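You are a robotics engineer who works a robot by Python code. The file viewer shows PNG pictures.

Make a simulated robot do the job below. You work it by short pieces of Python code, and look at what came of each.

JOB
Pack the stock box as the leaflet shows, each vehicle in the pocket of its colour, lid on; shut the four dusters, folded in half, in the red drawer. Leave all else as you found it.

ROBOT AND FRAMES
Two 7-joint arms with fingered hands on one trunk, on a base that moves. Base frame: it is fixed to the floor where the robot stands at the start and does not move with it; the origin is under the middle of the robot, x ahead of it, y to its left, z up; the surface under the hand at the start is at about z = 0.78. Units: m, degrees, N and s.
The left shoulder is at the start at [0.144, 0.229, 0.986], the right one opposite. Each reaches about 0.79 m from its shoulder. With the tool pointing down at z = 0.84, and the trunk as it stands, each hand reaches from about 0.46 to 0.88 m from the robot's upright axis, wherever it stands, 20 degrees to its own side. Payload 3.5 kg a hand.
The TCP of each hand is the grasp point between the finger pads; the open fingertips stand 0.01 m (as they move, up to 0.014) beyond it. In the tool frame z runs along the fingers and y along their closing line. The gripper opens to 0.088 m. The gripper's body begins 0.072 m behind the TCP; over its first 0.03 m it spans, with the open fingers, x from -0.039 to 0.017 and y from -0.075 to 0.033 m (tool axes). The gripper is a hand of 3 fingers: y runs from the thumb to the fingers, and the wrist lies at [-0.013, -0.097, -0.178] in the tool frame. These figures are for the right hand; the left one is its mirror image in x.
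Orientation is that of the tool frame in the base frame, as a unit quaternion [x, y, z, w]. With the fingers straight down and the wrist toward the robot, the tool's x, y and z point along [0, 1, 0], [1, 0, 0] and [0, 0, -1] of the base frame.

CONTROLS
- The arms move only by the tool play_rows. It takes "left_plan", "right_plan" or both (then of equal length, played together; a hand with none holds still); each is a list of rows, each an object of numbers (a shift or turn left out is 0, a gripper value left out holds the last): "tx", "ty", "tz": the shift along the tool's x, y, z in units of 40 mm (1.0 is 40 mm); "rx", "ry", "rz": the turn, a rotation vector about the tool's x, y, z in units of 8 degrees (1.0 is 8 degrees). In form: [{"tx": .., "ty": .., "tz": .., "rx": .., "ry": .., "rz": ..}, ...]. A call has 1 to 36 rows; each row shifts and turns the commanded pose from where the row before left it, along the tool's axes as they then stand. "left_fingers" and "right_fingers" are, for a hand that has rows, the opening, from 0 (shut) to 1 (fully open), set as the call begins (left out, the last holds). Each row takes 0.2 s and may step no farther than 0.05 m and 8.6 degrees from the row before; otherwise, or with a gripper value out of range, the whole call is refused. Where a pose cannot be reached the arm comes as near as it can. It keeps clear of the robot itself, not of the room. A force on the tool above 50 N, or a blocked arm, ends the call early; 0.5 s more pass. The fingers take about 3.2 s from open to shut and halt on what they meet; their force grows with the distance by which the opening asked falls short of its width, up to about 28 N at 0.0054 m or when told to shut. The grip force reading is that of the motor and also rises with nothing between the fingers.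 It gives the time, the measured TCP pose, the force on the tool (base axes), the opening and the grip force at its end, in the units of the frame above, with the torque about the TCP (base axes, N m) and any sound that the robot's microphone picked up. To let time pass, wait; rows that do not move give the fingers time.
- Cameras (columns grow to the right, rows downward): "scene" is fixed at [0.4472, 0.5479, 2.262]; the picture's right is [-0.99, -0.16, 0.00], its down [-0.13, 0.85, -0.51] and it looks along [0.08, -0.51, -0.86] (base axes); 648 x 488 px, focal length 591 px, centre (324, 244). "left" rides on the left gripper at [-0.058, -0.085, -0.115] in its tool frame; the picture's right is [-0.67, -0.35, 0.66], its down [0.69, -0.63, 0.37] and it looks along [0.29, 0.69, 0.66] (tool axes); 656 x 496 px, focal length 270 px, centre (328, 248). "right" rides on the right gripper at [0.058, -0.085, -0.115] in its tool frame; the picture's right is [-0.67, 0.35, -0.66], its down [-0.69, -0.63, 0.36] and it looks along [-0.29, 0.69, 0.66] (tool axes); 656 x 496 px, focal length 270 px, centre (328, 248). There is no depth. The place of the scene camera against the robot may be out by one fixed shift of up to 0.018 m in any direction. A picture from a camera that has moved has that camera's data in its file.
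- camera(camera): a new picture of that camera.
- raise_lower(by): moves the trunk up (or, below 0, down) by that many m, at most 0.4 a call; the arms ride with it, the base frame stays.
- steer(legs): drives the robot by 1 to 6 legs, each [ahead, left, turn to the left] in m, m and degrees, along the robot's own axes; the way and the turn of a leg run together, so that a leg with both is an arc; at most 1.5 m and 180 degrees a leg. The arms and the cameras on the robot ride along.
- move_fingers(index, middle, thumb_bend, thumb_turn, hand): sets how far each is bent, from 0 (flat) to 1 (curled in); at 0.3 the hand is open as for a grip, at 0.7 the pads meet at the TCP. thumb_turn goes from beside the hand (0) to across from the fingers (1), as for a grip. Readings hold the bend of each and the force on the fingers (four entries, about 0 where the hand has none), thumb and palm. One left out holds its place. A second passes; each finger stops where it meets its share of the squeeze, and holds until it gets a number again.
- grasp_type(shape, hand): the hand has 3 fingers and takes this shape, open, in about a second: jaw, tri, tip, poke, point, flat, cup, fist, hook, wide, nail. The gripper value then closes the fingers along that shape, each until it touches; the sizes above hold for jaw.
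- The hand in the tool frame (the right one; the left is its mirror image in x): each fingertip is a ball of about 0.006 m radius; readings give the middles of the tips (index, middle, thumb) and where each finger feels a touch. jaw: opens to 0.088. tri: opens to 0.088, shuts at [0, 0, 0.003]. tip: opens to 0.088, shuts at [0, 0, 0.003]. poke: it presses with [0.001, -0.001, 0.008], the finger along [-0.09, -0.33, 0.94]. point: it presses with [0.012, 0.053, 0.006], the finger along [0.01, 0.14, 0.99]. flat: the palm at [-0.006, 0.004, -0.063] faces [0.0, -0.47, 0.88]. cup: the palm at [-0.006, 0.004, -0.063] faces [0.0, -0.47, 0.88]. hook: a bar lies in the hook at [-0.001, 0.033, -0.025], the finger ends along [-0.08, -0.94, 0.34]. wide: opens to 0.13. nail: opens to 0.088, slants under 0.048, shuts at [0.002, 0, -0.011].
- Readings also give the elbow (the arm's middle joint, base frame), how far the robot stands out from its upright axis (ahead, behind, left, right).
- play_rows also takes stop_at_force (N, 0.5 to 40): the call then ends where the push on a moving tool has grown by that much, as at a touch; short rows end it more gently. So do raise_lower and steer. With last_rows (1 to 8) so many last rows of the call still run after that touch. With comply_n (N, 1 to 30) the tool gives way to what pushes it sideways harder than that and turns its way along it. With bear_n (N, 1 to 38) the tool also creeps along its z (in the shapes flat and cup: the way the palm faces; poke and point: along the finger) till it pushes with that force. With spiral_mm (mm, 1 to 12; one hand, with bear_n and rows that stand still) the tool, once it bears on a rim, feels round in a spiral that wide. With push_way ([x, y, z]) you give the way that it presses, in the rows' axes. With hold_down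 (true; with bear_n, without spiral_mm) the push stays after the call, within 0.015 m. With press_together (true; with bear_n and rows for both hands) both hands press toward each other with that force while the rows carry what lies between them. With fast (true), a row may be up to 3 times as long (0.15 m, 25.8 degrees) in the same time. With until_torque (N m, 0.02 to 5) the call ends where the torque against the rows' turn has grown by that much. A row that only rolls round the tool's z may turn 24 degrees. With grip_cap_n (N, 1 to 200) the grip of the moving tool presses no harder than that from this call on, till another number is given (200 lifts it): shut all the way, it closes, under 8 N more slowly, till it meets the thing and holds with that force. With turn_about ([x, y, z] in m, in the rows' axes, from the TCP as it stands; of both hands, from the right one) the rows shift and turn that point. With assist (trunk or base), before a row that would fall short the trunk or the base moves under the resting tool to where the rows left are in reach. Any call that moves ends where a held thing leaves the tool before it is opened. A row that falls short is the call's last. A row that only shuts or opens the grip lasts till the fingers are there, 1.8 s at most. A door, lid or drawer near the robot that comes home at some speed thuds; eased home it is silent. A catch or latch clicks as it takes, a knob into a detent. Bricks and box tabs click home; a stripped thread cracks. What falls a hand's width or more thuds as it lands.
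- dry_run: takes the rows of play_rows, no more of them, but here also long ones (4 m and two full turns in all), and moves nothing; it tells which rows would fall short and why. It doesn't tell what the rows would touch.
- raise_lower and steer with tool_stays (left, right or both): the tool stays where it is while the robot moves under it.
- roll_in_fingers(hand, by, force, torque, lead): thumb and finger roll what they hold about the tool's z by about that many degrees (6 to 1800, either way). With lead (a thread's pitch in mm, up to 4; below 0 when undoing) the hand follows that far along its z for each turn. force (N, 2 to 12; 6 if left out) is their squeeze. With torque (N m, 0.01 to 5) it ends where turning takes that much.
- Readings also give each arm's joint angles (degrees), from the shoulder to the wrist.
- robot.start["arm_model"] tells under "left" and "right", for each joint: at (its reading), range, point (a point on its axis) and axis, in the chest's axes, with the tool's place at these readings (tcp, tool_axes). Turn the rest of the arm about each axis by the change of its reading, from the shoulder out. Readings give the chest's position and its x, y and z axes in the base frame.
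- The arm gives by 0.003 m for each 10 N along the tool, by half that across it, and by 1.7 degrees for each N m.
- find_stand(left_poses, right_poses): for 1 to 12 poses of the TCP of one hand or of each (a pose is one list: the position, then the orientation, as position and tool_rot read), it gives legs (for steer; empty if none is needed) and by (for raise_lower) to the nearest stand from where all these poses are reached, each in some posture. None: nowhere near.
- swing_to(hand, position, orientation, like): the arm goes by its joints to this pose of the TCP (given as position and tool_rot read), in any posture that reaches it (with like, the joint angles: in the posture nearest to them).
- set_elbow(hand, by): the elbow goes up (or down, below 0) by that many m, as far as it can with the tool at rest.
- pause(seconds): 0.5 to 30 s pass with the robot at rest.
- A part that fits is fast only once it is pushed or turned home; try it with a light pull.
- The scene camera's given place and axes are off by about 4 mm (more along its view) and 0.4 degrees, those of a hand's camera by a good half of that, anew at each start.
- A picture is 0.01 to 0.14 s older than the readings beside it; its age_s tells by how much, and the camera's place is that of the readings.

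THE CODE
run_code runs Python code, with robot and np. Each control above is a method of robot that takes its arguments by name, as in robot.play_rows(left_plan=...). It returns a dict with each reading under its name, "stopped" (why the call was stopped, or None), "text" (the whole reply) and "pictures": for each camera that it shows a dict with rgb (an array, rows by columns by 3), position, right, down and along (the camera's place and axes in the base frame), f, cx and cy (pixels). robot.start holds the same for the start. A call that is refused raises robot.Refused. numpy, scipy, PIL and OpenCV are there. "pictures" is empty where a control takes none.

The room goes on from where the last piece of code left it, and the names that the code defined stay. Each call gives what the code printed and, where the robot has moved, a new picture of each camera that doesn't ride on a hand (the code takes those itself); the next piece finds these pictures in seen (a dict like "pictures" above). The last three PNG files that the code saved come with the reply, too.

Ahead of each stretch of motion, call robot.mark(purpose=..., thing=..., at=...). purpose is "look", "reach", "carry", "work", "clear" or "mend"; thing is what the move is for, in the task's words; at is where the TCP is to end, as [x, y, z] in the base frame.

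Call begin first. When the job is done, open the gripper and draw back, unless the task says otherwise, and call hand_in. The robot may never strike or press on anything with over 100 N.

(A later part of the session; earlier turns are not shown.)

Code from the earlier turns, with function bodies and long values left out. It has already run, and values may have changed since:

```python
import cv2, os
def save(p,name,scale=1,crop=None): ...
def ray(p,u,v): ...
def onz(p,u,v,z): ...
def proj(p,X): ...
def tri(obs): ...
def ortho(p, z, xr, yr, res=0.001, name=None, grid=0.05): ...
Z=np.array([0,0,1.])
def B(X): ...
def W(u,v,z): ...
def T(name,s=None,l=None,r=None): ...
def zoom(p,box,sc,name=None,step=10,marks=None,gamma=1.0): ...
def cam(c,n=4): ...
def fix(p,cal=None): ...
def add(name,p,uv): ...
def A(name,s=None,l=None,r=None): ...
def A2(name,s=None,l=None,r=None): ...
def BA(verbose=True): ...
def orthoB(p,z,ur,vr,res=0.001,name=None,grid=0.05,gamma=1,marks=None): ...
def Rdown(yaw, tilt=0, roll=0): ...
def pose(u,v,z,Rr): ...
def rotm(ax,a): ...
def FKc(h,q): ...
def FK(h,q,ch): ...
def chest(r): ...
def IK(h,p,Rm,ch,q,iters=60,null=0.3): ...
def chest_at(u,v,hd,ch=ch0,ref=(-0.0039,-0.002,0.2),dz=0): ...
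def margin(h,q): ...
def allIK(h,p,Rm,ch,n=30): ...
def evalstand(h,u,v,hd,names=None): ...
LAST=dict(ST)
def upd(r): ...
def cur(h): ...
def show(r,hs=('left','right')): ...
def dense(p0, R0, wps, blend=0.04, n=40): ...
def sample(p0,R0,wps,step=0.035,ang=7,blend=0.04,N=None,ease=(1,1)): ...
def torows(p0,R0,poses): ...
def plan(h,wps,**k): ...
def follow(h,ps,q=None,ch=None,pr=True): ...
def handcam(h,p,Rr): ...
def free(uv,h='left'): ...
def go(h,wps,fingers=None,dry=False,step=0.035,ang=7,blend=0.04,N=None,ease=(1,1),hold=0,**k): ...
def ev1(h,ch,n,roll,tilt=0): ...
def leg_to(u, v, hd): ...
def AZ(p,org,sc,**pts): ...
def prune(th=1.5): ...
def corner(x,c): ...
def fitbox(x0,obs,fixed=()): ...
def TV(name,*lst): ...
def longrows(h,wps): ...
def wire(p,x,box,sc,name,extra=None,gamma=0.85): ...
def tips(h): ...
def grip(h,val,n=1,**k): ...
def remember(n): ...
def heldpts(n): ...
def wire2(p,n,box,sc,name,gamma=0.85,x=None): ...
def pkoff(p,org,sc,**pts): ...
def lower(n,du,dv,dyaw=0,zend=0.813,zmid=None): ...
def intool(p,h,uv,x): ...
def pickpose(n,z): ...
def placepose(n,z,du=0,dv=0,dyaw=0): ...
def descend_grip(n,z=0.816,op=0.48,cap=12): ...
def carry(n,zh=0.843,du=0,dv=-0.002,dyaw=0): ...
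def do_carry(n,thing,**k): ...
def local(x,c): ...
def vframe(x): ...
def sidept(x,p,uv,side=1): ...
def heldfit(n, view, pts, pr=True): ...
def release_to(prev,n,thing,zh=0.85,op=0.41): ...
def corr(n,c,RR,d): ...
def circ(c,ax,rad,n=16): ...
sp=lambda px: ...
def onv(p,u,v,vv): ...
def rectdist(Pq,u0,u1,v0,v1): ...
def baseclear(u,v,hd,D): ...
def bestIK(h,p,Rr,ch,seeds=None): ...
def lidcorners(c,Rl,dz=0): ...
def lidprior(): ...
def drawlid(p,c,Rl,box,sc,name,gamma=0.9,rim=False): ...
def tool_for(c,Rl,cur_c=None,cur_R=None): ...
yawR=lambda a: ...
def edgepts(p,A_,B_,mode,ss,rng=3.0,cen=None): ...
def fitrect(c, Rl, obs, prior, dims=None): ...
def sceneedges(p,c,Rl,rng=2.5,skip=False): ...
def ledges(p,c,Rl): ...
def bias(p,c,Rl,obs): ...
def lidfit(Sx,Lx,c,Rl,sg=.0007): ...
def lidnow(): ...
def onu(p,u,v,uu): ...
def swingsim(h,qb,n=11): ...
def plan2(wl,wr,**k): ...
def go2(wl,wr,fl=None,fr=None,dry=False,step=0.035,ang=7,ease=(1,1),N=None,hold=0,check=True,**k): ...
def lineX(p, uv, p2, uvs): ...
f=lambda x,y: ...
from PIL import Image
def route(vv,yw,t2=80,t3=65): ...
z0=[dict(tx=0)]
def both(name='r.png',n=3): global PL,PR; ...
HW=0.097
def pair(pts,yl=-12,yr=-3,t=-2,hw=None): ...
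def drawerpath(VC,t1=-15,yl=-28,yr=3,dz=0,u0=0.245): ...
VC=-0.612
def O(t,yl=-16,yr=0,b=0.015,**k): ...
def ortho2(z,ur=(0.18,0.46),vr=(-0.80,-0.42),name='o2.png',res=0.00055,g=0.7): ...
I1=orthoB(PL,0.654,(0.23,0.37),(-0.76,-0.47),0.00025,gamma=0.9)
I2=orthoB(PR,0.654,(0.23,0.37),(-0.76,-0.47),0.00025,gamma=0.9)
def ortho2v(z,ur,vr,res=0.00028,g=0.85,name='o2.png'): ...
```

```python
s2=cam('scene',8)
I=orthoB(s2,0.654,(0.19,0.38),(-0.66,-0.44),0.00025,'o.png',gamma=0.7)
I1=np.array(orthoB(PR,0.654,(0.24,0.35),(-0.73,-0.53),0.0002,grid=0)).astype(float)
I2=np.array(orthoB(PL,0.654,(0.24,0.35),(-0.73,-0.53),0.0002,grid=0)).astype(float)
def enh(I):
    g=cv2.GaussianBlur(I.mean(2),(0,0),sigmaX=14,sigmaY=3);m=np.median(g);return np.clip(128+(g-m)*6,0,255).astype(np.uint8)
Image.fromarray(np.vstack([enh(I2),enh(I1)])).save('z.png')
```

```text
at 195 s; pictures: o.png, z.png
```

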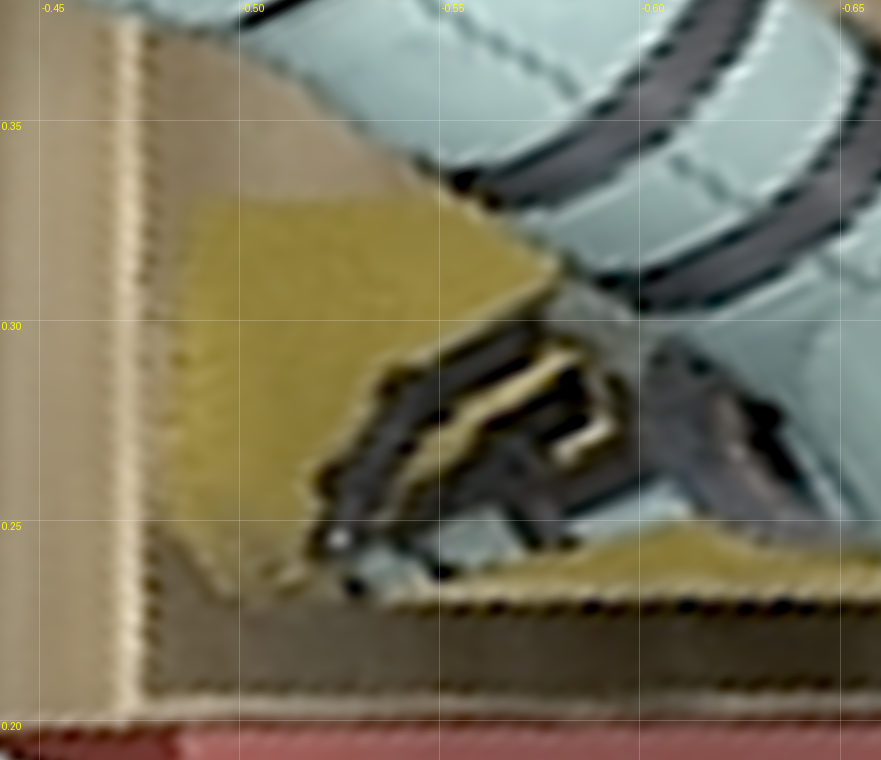

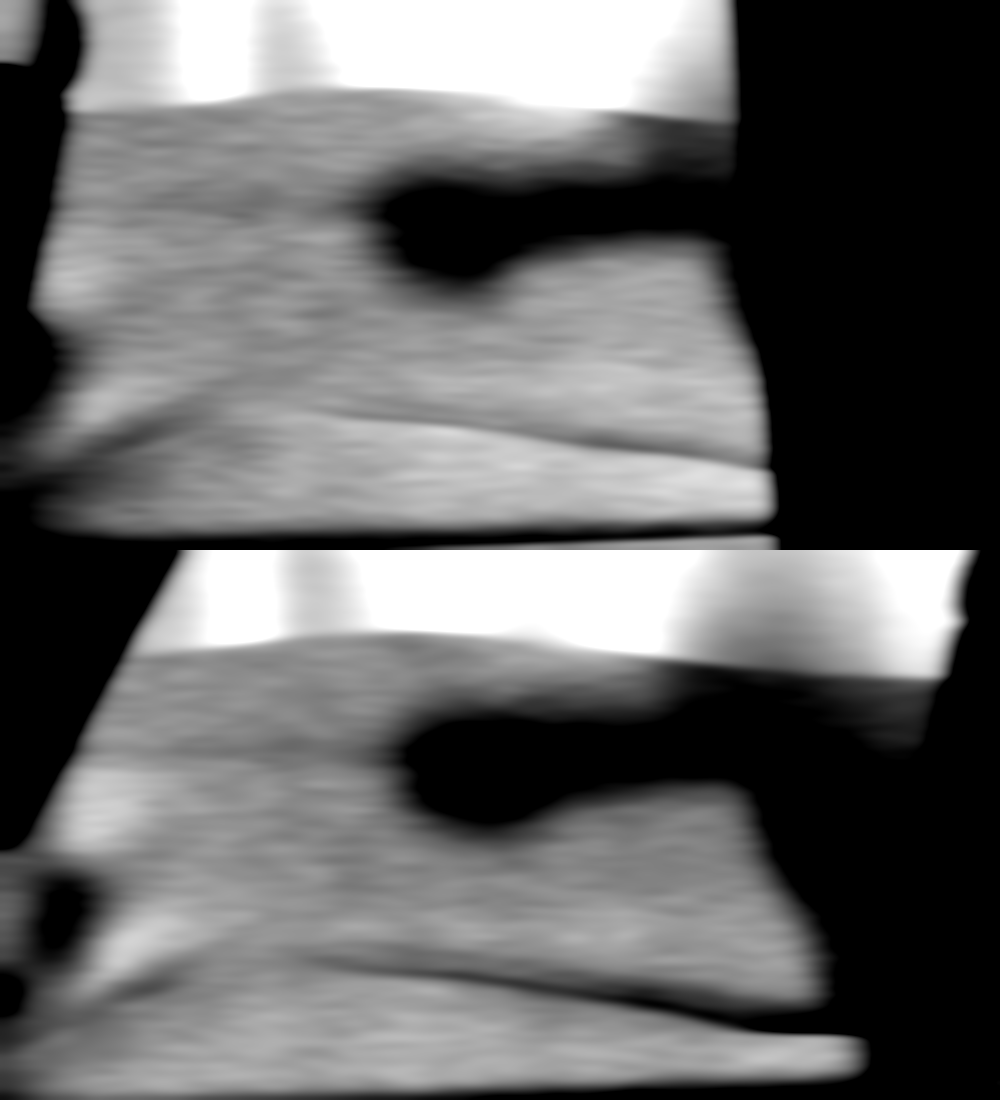

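```python
robot.mark(purpose='work',thing='yellow duster',at=W(0.228,VC-HW,0.673).tolist())
r=go2(*pair([(0.228,VC,0.673,O(-38,-25))]),step=0.008)
if r is not None:
    robot.mark(purpose='clear',thing='yellow duster',at=W(0.228,VC-HW,0.673).tolist())
    r=upd(robot.play_rows(left_plan=z0,right_plan=z0,left_fingers=0.2,right_fingers=0.2));show(r)
    both(n=1)
```

```text
t 195.7 stopped: None
left B [ 0.2282 -0.5148  0.6741] y [ 0.714 -0.326 -0.619] z [-0.559  0.266 -0.785] F [ 1.4 -3.2  0. ] gap 0.0 grip 14.9 ff [0.1, 0.0, 0.0, 0.1, 0.1, 0.0] 
   q [102.9, -2.9, -79.2, 80.8, 110.1, -104.9, 131.5] elbow [ 0.395 -0.263  0.901]
right B [ 0.2281 -0.7089  0.6729] y [ 0.788  0.001 -0.616] z [-0.616  0.009 -0.788] F [0.  0.9 1.4] gap 0.0 grip 15.5 ff [0.1, 0.0, 0.0, 0.0, 0.0, 0.0] 
   q [38.1, 101.2, -39.1, 122.9, 107.6, -76.6, 43.2] elbow [ 0.009 -0.788  1.003]
   err mm [[0.2, 0.2, 1.1], [0.1, 0.1, -0.1]] rows 3
t 196.9 stopped: None
left B [ 0.2281 -0.5148  0.6734] y [ 0.714 -0.326 -0.619] z [-0.559  0.266 -0.785] F [ 1.6 -0.4 -0.6] gap 0.02 grip 0.1 ff [0.0, 0.1, 0.0, 0.0, 0.0, 0.0] 
   q [102.8, -3.0, -79.2, 80.6, 110.0, -104.9, 131.4] elbow [ 0.394 -0.262  0.901]
right B [ 0.2281 -0.709   0.6728] y [ 0.787  0.001 -0.617] z [-0.617  0.01  -0.787] F [-0.1 -1.   1.6] gap 0.0168 grip 0.1 ff [0.0, 0.0, 0.0, 0.1, 0.1, 0.0] 
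   q [38.1, 101.1, -39.1, 122.9, 107.6, -76.8, 43.2] elbow [ 0.009 -0.788  1.002]
at 197 s; pictures: scene, r.png
```

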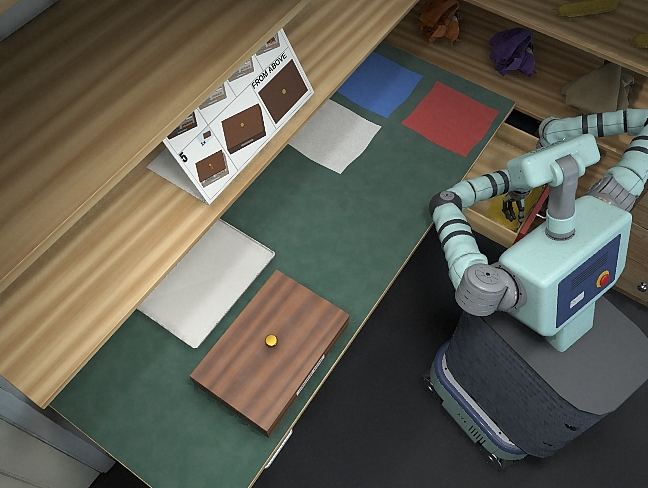

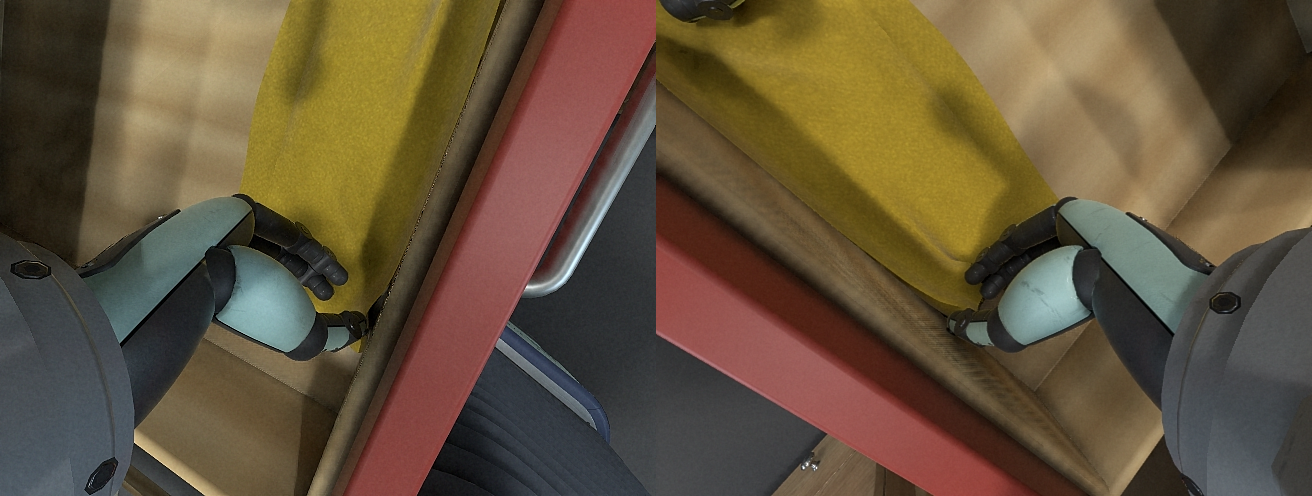

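```python
robot.mark(purpose='clear',thing='yellow duster',at=W(0.31,VC-HW,0.775).tolist())
r=go2(*pair([(0.243,VC,0.70,O(-36,-25)),(0.31,VC-0.005,0.775,O(-22,-24))]),fl=0.5,fr=0.5,step=0.03)
both(n=2)
ortho2v(0.654,(0.19,0.37),(-0.77,-0.46))
```

```text
t 198.8 stopped: None
left B [ 0.3103 -0.52    0.7751] y [ 0.843 -0.385 -0.375] z [-0.344  0.15  -0.927] F [-1.1  0.6 -0.9] gap 0.0432 grip 0.1 ff [0.0, 0.0, 0.1, 0.1, 0.0, 0.0] 
   q [119.5, 8.9, -77.9, 89.7, 112.6, -106.2, 134.3] elbow [ 0.427 -0.242  1.   ]
right B [ 0.3101 -0.7134  0.775 ] y [ 0.927  0.006 -0.376] z [-0.376 -0.004 -0.927] F [-0.3 -0.   1.9] gap 0.0412 grip 0.1 ff [0.0, 0.1, 0.1, 0.1, 0.0, 0.0] 
   q [46.8, 106.7, -29.9, 121.3, 115.6, -74.0, 39.9] elbow [ 0.009 -0.781  1.039]
   err mm [[0.3, 0.0, 0.1], [0.1, 0.6, 0.0]] rows 7
at 199 s; pictures: scene, r.png, o2.png
```

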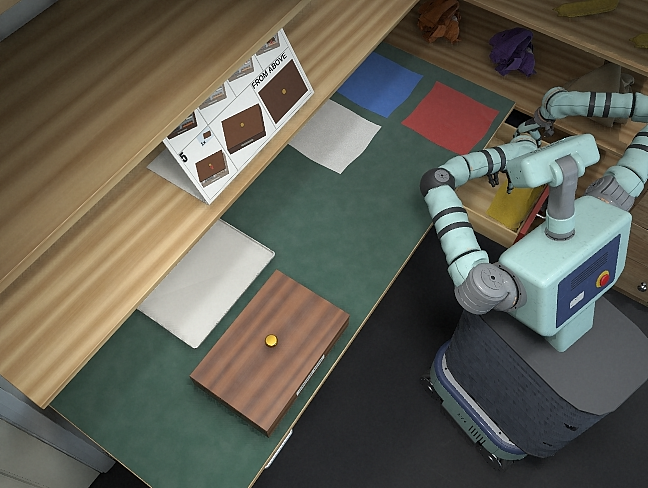

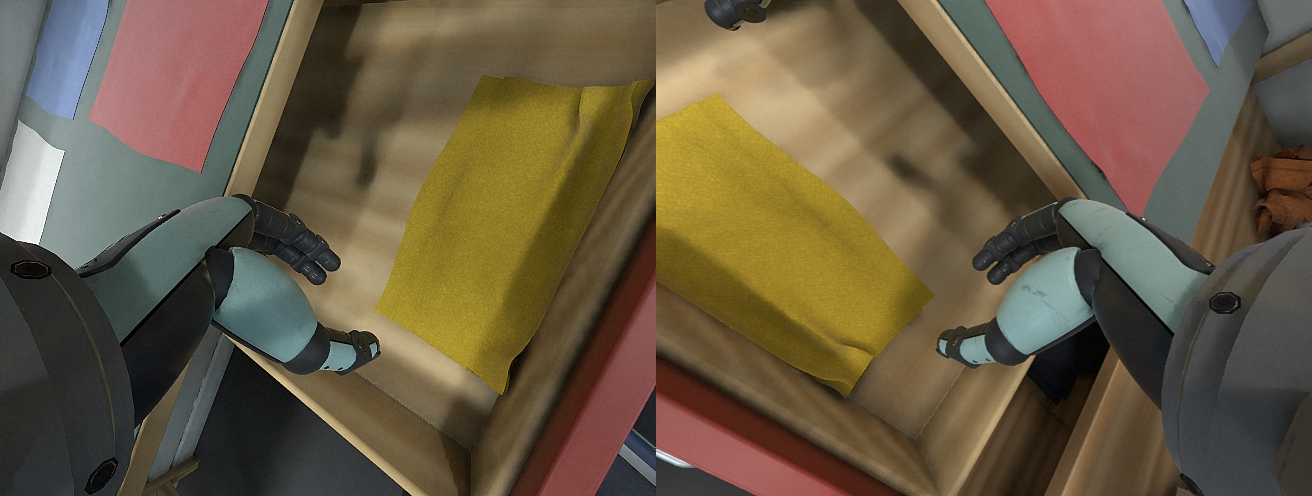

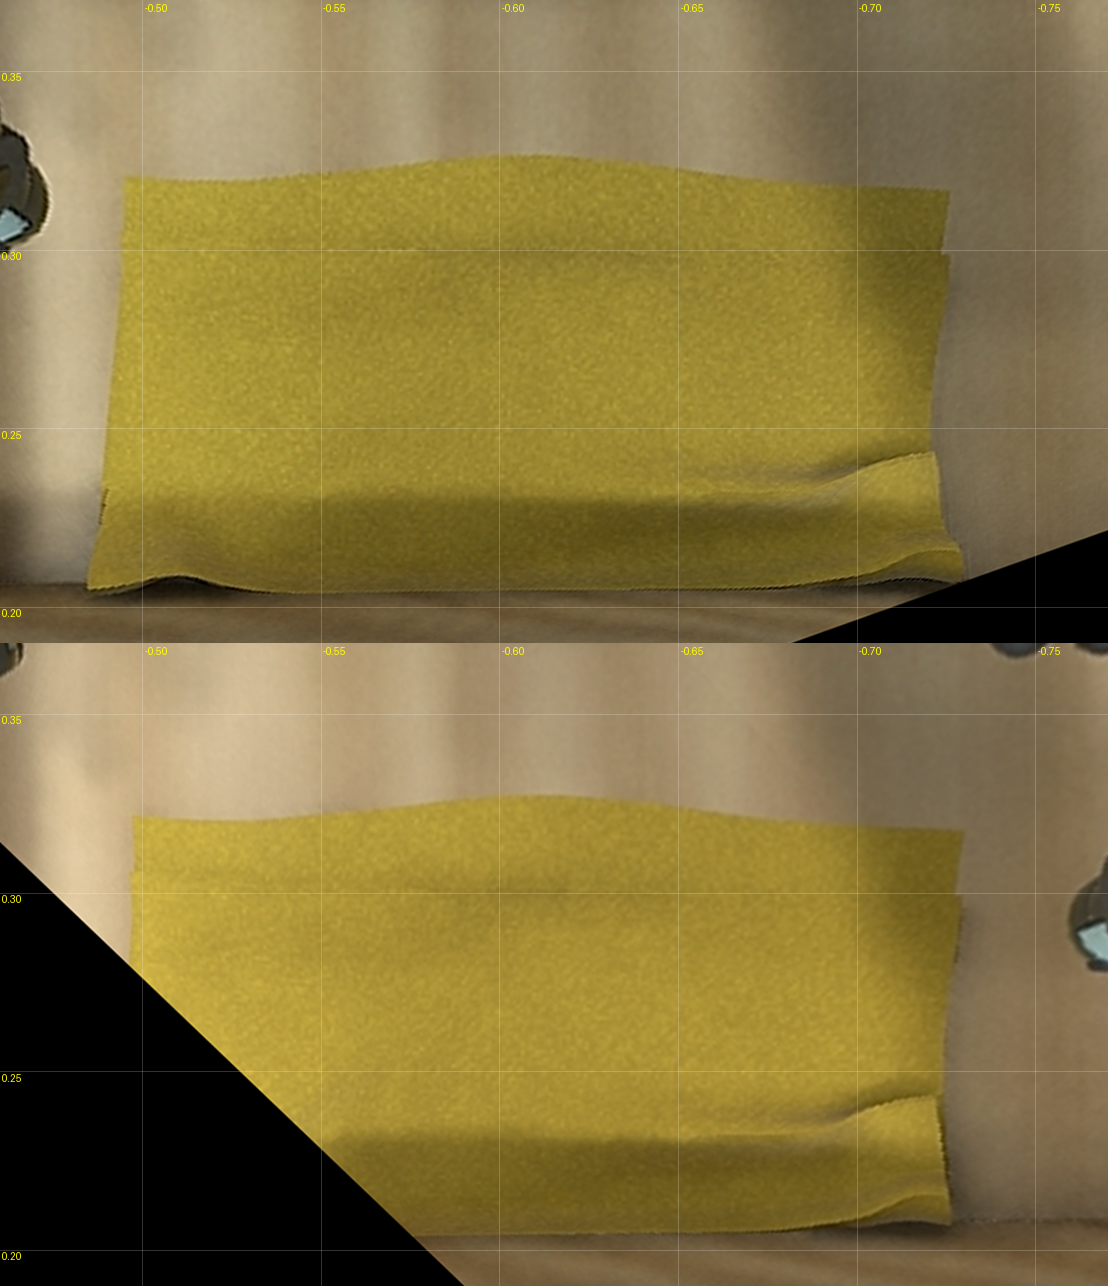

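```python
robot.mark(purpose='reach',thing='red duster',at=W(0.567,-0.774,0.795).tolist())
r=go2(*pair([(0.40,-0.645,0.845,O(-8,-22,-3,0.05)),(0.55,-0.676,0.84,O(-2,-14,-3,0.03)),(0.568,-0.676,0.815,O(-2,-12,-3,0.01,du=0.001)),(0.568,-0.676,0.795,O(-2,-12,-3,du=0.001))],hw=0.098),step=0.035)
both(n=2)
s3=cam('scene',4)
ortho2(0.781,(0.42,0.76),(-0.85,-0.50),res=0.0006,g=1)
```

```text
t 202.2 stopped: None
left B [ 0.5694 -0.5773  0.7944] y [ 0.978 -0.206 -0.033] z [-0.032  0.008 -0.999] F [-0.2  0.   0.3] gap 0.0432 grip 0.0 ff [0.1, 0.1, 0.0, 0.0, 0.0, 0.0] 
   q [117.7, 2.4, -75.5, 41.0, 85.8, -92.5, 101.3] elbow [ 0.407 -0.265  0.984]
right B [ 0.5675 -0.7739  0.7956] y [ 0.998 -0.054 -0.038] z [-0.038  0.001 -0.999] F [1.2 0.  0.5] gap 0.0412 grip 0.1 ff [0.1, 0.0, 0.0, 0.0, 0.0, 0.0] 
   q [77.7, 62.7, -33.8, 70.1, 93.8, -81.8, 26.6] elbow [ 0.192 -0.751  0.921]
   err mm [[0.4, 0.7, -0.6], [0.5, 0.1, 0.6]] rows 11
at 202 s; pictures: scene, r.png, o2.png
```

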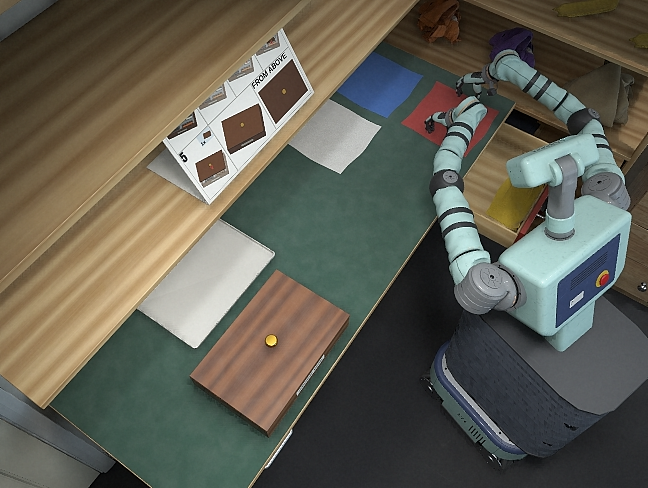

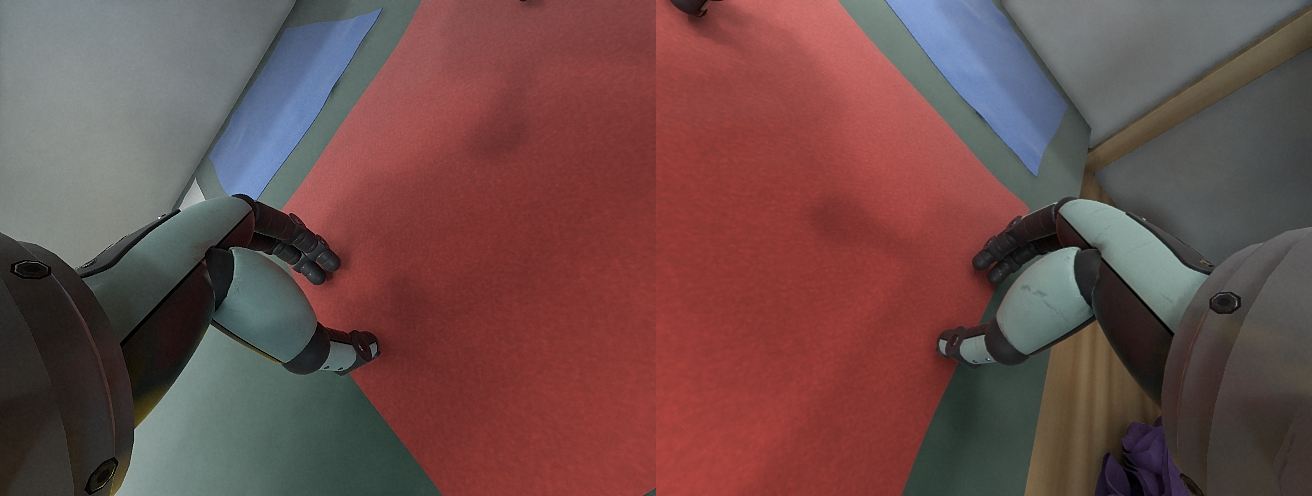

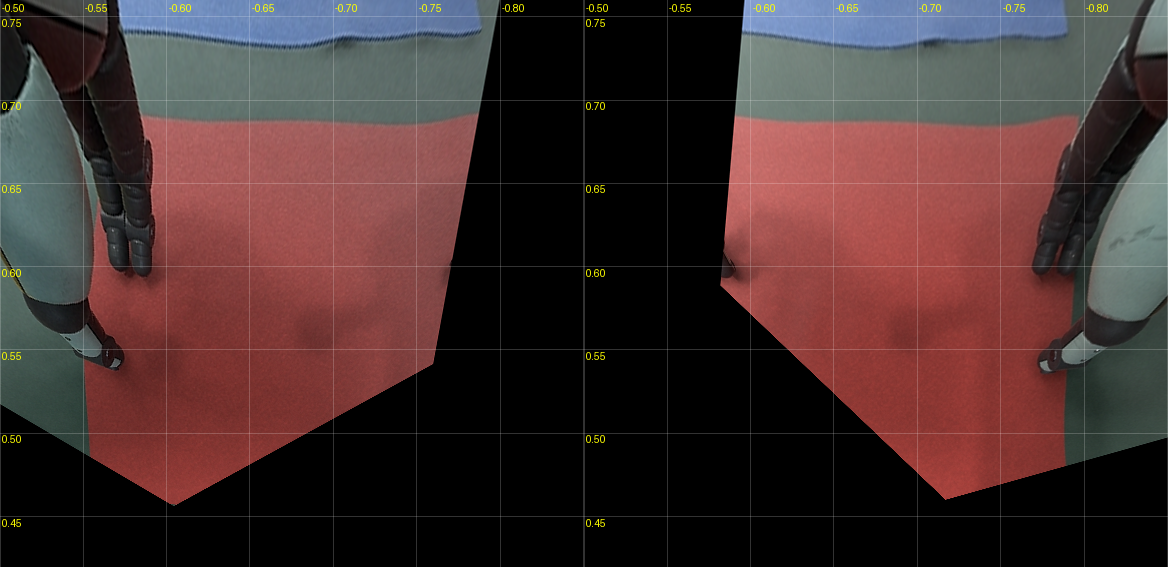

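```python
robot.mark(purpose='work',thing='red duster',at=W(0.567,-0.774,0.791).tolist())
def pinch():
    r=upd(robot.play_rows(left_plan=z0*6,right_plan=z0*6,bear_n=6));show(r)
    r=upd(robot.play_rows(left_plan=z0*1,right_plan=z0*1,left_fingers=0,right_fingers=0,bear_n=5,grip_cap_n=15));show(r)
    return r
r=pinch()
both(n=2)
s4=cam('scene',4)
I1=orthoB(s3,0.78,(0.42,0.76),(-0.86,-0.50),0.0006);I2=orthoB(s4,0.78,(0.42,0.76),(-0.86,-0.50),0.0006)
Image.fromarray(np.hstack([np.array(I1),np.array(I2)])).save('o.png')
ortho2(0.781,(0.42,0.76),(-0.85,-0.50),res=0.0006,g=1)
```

```text
t 203.5 stopped: None
left B [ 0.5695 -0.5762  0.7916] y [ 0.978 -0.206 -0.026] z [-0.025  0.007 -1.   ] F [ 1.1 -2.4  7.1] gap 0.044 grip 0.1 ff [0.1, 0.1, 0.1, 0.0, 0.0, 0.0] 
   q [117.2, 2.3, -75.8, 40.9, 85.1, -92.0, 101.2] elbow [ 0.407 -0.265  0.982]
right B [ 0.5671 -0.7737  0.7905] y [ 0.998 -0.057 -0.031] z [-0.031  0.001 -1.   ] F [ 1.2 -0.3  6.6] gap 0.0416 grip 0.1 ff [0.0, 0.0, 0.0, 0.0, 0.1, 0.2] 
   q [76.9, 62.4, -33.6, 70.0, 93.0, -80.4, 25.9] elbow [ 0.192 -0.75   0.918]
t 207.0 stopped: None
left B [ 0.5686 -0.577   0.7905] y [ 0.978 -0.206 -0.033] z [-0.032  0.008 -0.999] F [-1.8 -0.7  2.9] gap 0.0 grip 15.1 ff [0.1, 0.0, 0.1, 0.0, 0.0, 0.0] 
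   q [117.2, 2.2, -75.6, 40.9, 85.4, -92.1, 101.2] elbow [ 0.407 -0.265  0.981]
right B [ 0.5665 -0.7741  0.7898] y [ 0.998 -0.054 -0.035] z [-0.035  0.002 -0.999] F [ 1.8 -1.   6.1] gap 0.0 grip 15.3 ff [0.0, 0.1, 0.0, 0.0, 0.0, 0.0] 
   q [77.0, 62.5, -33.7, 70.1, 93.3, -80.8, 26.2] elbow [ 0.192 -0.75   0.918]
at 207 s; pictures: scene, r.png, o.png, o2.png
```

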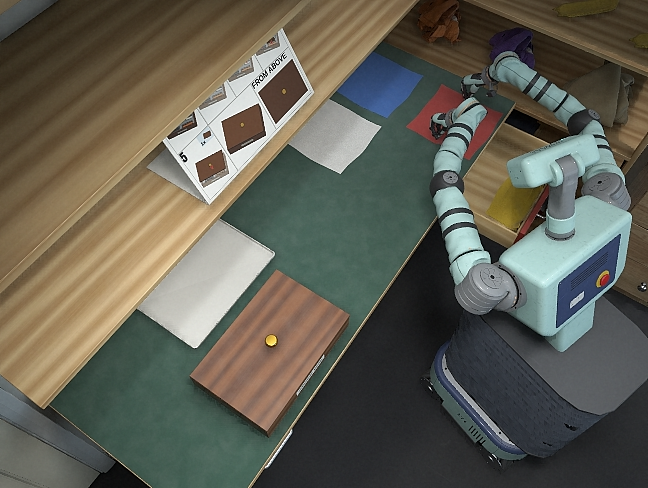

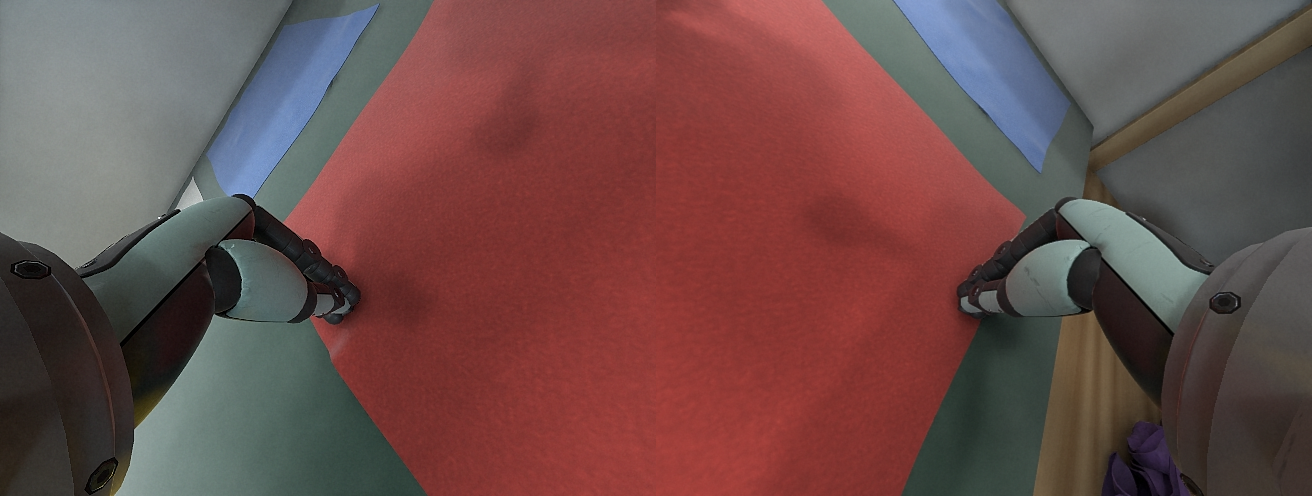

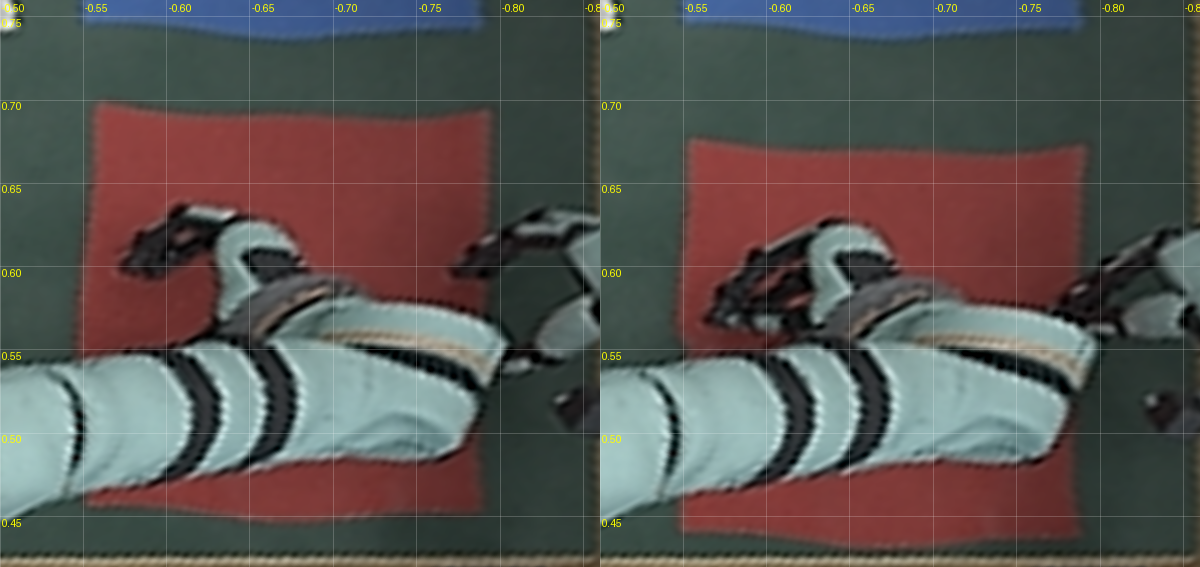

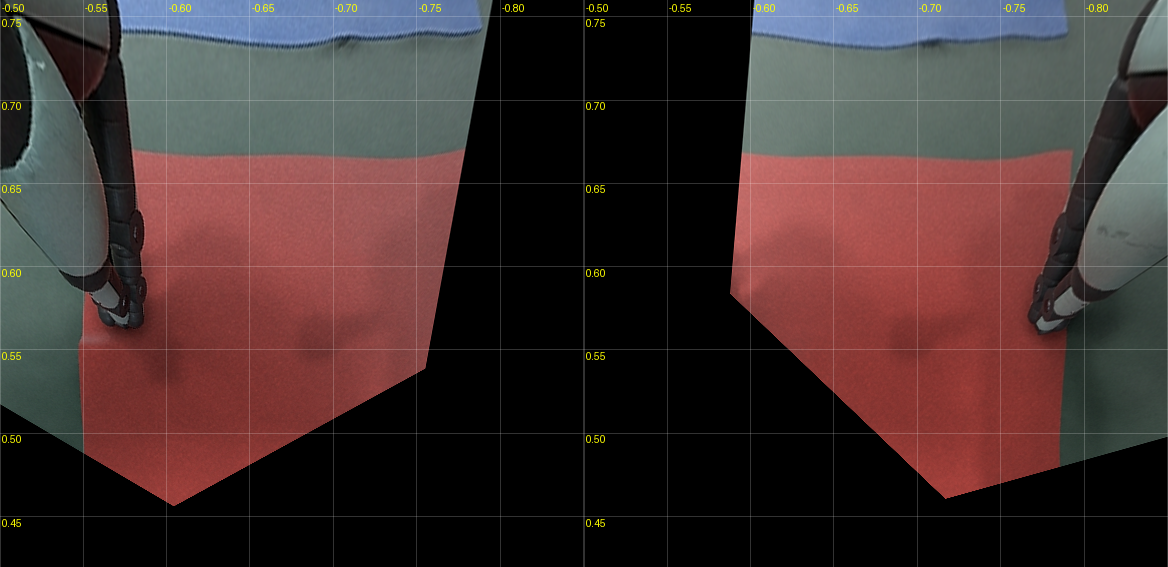

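```python
print(LAST['left_fingertips'],LAST['right_fingertips'])
robot.mark(purpose='mend',thing='red duster',at=W(0.555,-0.768,0.797).tolist())
r=go2(*pair([(0.563,-0.673,0.803,O(0,-12,-3,0.002,du=0.001))],hw=0.098),step=0.012,ease=(0,0))
r=go2(*pair([(0.5565,-0.670,0.798,O(1.5,-12,-3,0.002,du=0.0015))],hw=0.097),fl=0.5,fr=0.5,step=0.002,hold=3)
for h in ('left','right'):print(LAST[h+'_fingertips'],[B(t).round(4) for t in tips(h)])
both(n=2)
```

```text
[[-0.0055, -0.0001, 0.0026], [0.0092, -0.0024, 0.0032], [0.0015, 0.0004, 0.0026]] [[0.0042, 0.0022, 0.0043], [-0.0076, -0.002, 0.0031], [0.0003, -0.0005, 0.0028]]
t 207.9 stopped: None
left B [ 0.5645 -0.5747  0.8019] y [ 0.978 -0.207 -0.004] z [-0.004 -0.002 -1.   ] F [-0.9  0.1 -0.1] gap 0.0 grip 14.5 ff [0.0, 0.1, 0.0, 0.0, 0.0, 0.0] 
   q [117.8, 4.7, -75.9, 46.9, 85.2, -94.6, 105.7] elbow [ 0.415 -0.257  0.988]
right B [ 0.5623 -0.7709  0.8019] y [ 0.998 -0.055 -0.002] z [-0.002 -0.003 -1.   ] F [ 0.6  0.7 -0.6] gap 0.0 grip 15.6 ff [0.0, 0.0, 0.1, 0.1, 0.0, 0.0] 
   q [75.7, 64.7, -32.7, 74.5, 93.0, -80.0, 28.1] elbow [ 0.181 -0.757  0.921]
   err mm [[0.5, 0.3, -1.1], [0.3, 0.1, -1.1]] rows 2
t 210.3 stopped: None
left B [ 0.5581 -0.5731  0.7984] y [ 0.979 -0.204  0.024] z [ 0.025  0.003 -1.   ] F [-0.7  1.5  0.6] gap 0.0436 grip 0.1 ff [0.1, 0.1, 0.0, 0.0, 0.0, 0.1] 
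   q [117.5, 5.5, -77.0, 50.7, 84.1, -96.1, 109.3] elbow [ 0.418 -0.253  0.987]
right B [ 0.5553 -0.7668  0.7981] y [ 0.998 -0.057  0.029] z [ 0.029 -0.    -1.   ] F [ 0.3 -0.4  1. ] gap 0.0424 grip 0.0 ff [0.0, 0.1, 0.0, 0.0, 0.0, 0.0] 
   q [72.6, 66.4, -31.6, 78.7, 91.8, -77.2, 29.4] elbow [ 0.168 -0.762  0.917]
   err mm [[0.1, -0.1, 0.4], [0.3, 0.2, 0.1]] rows 10
[[-0.0051, 0.0278, 0.0032], [0.0095, 0.0276, 0.0028], [-0.0001, -0.029, 0.0018]] [array([ 0.5844, -0.5838,  0.7958]), array([ 0.5871, -0.5695,  0.7963]), array([ 0.5297, -0.5673,  0.7959])]
[[0.005, 0.0279, 0.0027], [-0.0094, 0.0273, 0.0037], [-0.0005, -0.0286, 0.002]] [array([ 0.5835, -0.7634,  0.7962]), array([ 0.5821, -0.7777,  0.7952]), array([ 0.5268, -0.7656,  0.7953])]
at 210 s; pictures: scene, r.png
```

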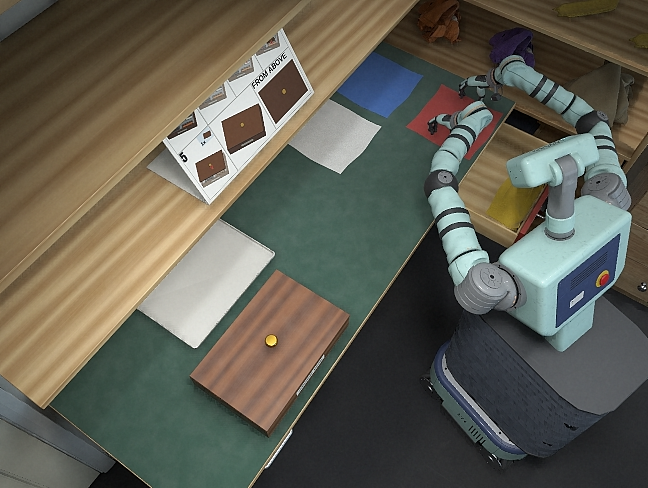

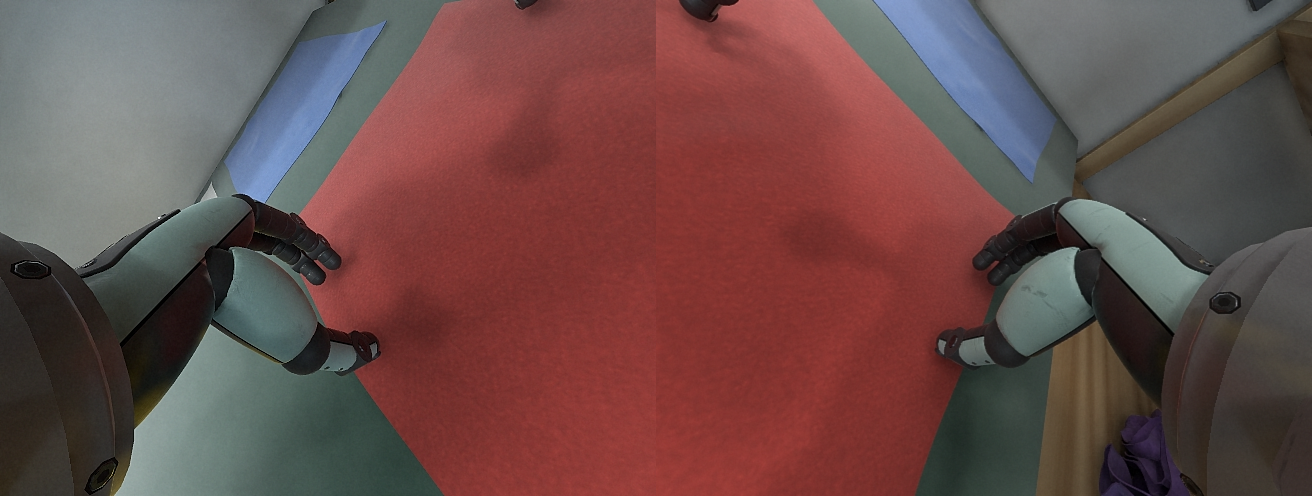

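```python
robot.mark(purpose='work',thing='red duster',at=W(0.555,-0.767,0.789).tolist())
s3=cam('scene',4)
r=upd(robot.play_rows(left_plan=[dict(tz=0.1),dict(tz=0.05)]+z0*4,right_plan=[dict(tz=0.1),dict(tz=0.05)]+z0*4,bear_n=7));show(r)
for h in ('left','right'):print(LAST[h+'_fingertips'],[B(t).round(4) for t in tips(h)])
r=upd(robot.play_rows(left_plan=z0*1,right_plan=z0*1,left_fingers=0,right_fingers=0,bear_n=6,grip_cap_n=15));show(r)
for h in ('left','right'):print(LAST[h+'_fingertips'])
both(n=2)
s4=cam('scene',4)
def cmp(s3,s4,ur,vr):
    I1=orthoB(s3,0.78,ur,vr,0.0006);I2=orthoB(s4,0.78,ur,vr,0.0006)
    Image.fromarray(np.hstack([np.array(I1),np.array(I2)])).save('o.png')
cmp(s3,s4,(0.42,0.76),(-0.86,-0.50))
ortho2(0.781,(0.42,0.76),(-0.85,-0.50),res=0.0006,g=1)
```

```text
t 211.9 stopped: None
left B [ 0.5572 -0.5727  0.7914] y [ 0.979 -0.204  0.021] z [ 0.022  0.003 -1.   ] F [-0.6  0.8  7.3] gap 0.0436 grip 0.1 ff [0.0, 0.1, 0.1, 0.0, 0.4, 0.0] 
   q [116.7, 4.9, -77.2, 49.9, 83.4, -95.2, 108.9] elbow [ 0.418 -0.254  0.982]
right B [ 0.5545 -0.7663  0.7901] y [ 0.998 -0.055  0.026] z [ 0.026 -0.001 -1.   ] F [1.1 1.5 6.5] gap 0.0424 grip 0.1 ff [0.0, 0.0, 0.0, 0.0, 0.1, 0.0] 
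   q [71.8, 65.8, -31.7, 78.2, 91.1, -76.3, 28.7] elbow [ 0.168 -0.761  0.912]
[[-0.0051, 0.0278, 0.0032], [0.0095, 0.0276, 0.0028], [-0.0001, -0.028, 0.0033]] [array([ 0.5835, -0.5833,  0.7888]), array([ 0.5862, -0.569 ,  0.7893]), array([ 0.5299, -0.567 ,  0.7875])]
[[0.005, 0.0279, 0.0027], [-0.0094, 0.0273, 0.0037], [-0.0001, -0.0276, 0.0021]] [array([ 0.5827, -0.7628,  0.7881]), array([ 0.5813, -0.7771,  0.7871]), array([ 0.527 , -0.7648,  0.7873])]
t 214.7 stopped: None
left B [ 0.5566 -0.5723  0.7916] y [ 0.978 -0.206  0.023] z [ 0.024  0.001 -1.   ] F [-1.8  0.4  5.5] gap 0.0 grip 15.1 ff [0.1, 0.0, 0.0, 0.1, 0.3, 0.0] 
   q [116.7, 5.1, -77.2, 50.3, 83.4, -95.3, 109.1] elbow [ 0.418 -0.253  0.982]
right B [ 0.5547 -0.7657  0.7907] y [ 0.998 -0.057  0.029] z [ 0.029 -0.    -1.   ] F [-1.6  3.6  5.4] gap 0.0 grip 15.3 ff [0.1, 0.0, 0.1, 0.0, 0.0, 0.0] 
   q [71.9, 65.8, -31.7, 78.2, 91.1, -76.2, 28.8] elbow [ 0.168 -0.761  0.912]
[[-0.0047, -0.0012, 0.0024], [0.0092, -0.0027, 0.0029], [-0.0003, -0.0111, 0.0019]]
[[0.005, -0.0026, 0.0007], [-0.0079, -0.0023, 0.0025], [-0.001, -0.0124, 0.0026]]
at 215 s; pictures: scene, r.png, o.png, o2.png
```

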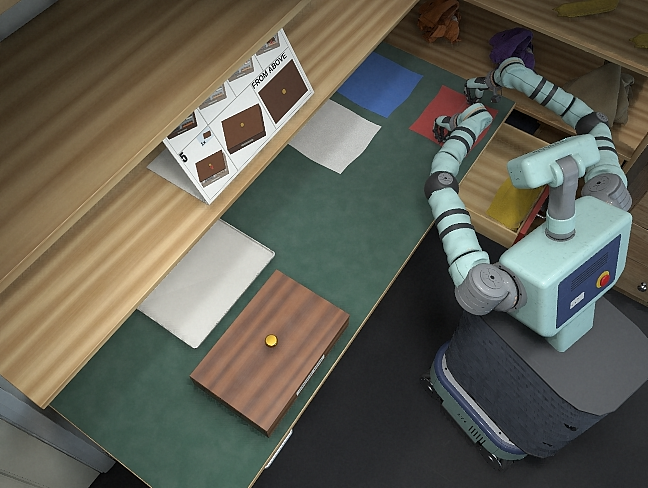

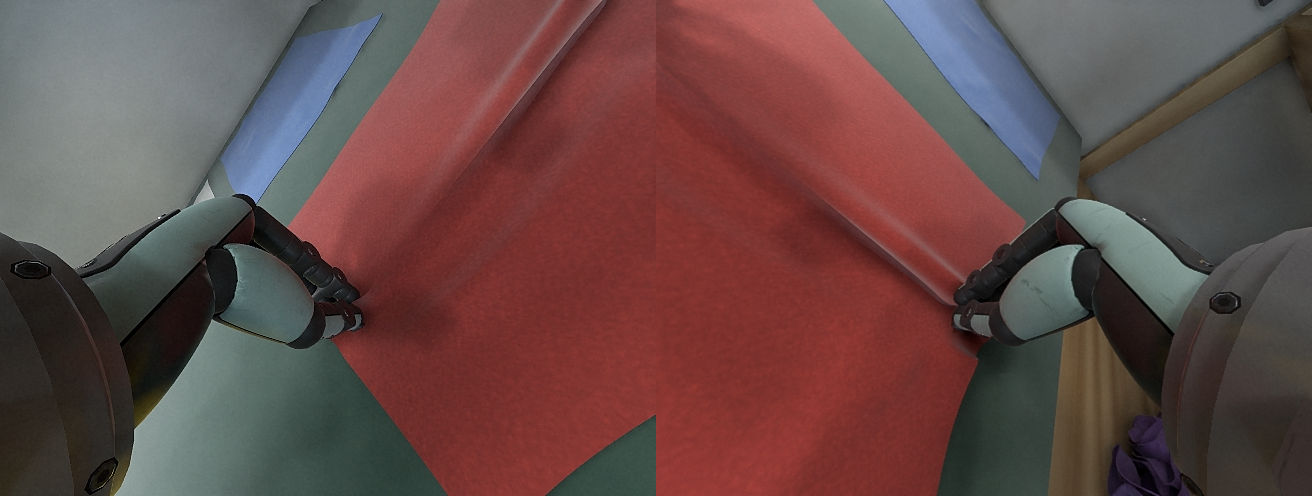

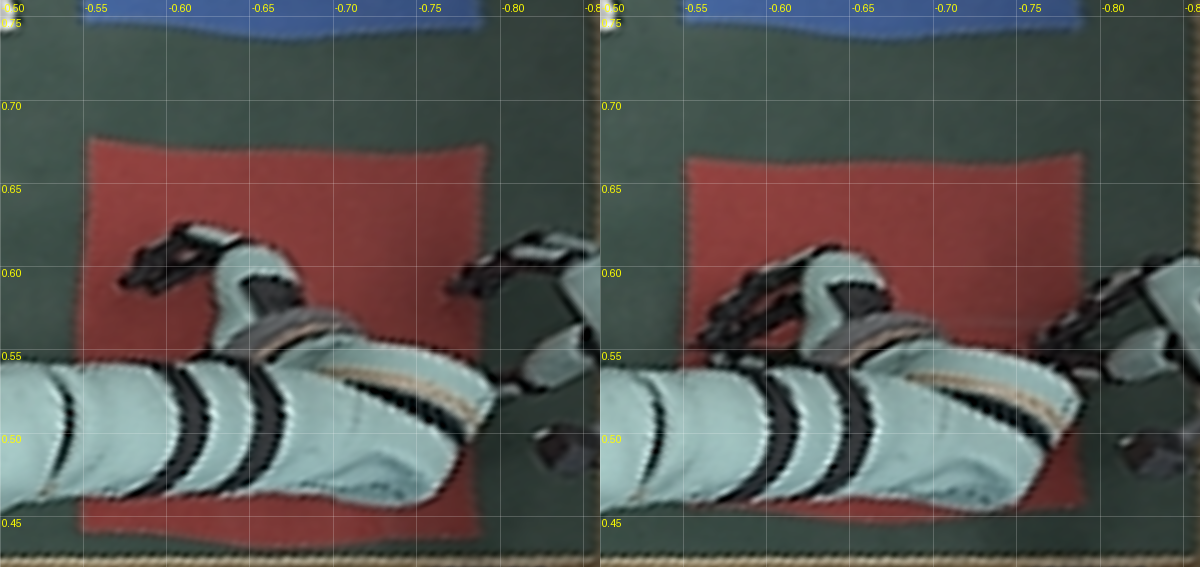

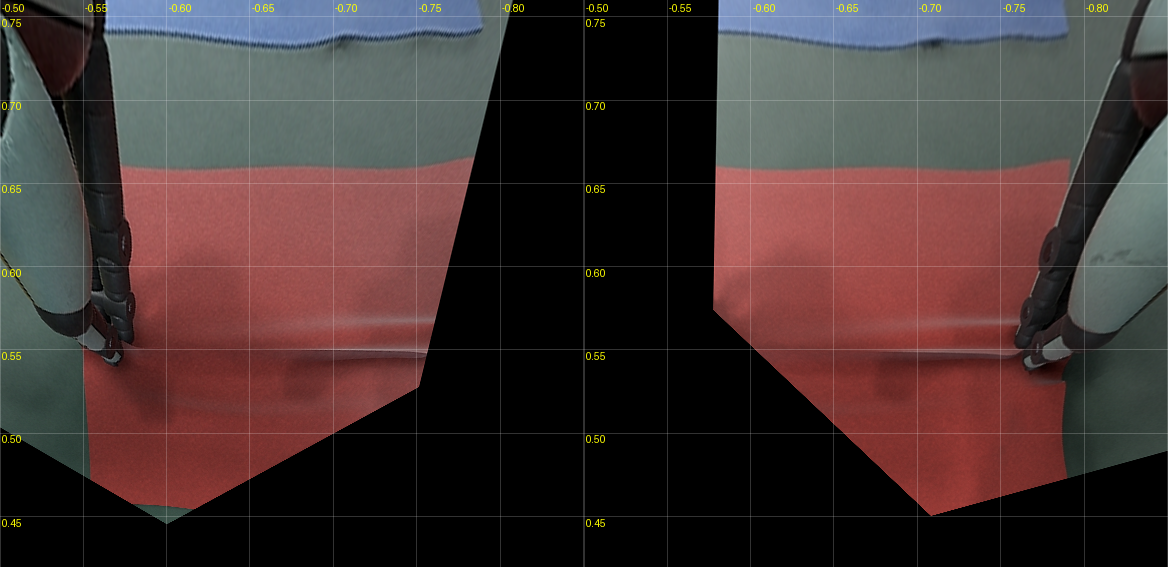

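```python
robot.mark(purpose='carry',thing='red duster',at=W(0.555,-0.766,0.83).tolist())
pl,Rl=cur('left');pr,Rr_=cur('right')
r=go2([(pl+0.04*Z,Rl)],[(pr+0.04*Z,Rr_)],step=0.014)
both(n=1)
```

```text
t 216.0 stopped: None
left B [ 0.5582 -0.5726  0.8296] y [ 0.979 -0.204  0.024] z [ 0.025  0.003 -1.   ] F [-1.6 -1.5  0.8] gap 0.0 grip 15.0 ff [0.1, 0.0, 0.1, 0.0, 0.0, 0.0] 
   q [119.9, 6.3, -74.4, 50.8, 86.5, -99.5, 108.9] elbow [ 0.418 -0.252  1.002]
right B [ 0.5557 -0.7665  0.8282] y [ 0.998 -0.057  0.029] z [ 0.029 -0.    -1.   ] F [ 0.4  2.9 -0.4] gap 0.0 grip 14.8 ff [0.0, 0.0, 0.0, 0.0, 0.0, 0.0] 
   q [76.0, 67.4, -31.5, 78.4, 94.7, -81.2, 30.9] elbow [ 0.172 -0.763  0.931]
   err mm [[1.6, -0.3, -2.0], [1.0, -0.7, -2.5]] rows 3
at 216 s; pictures: scene, r.png
```

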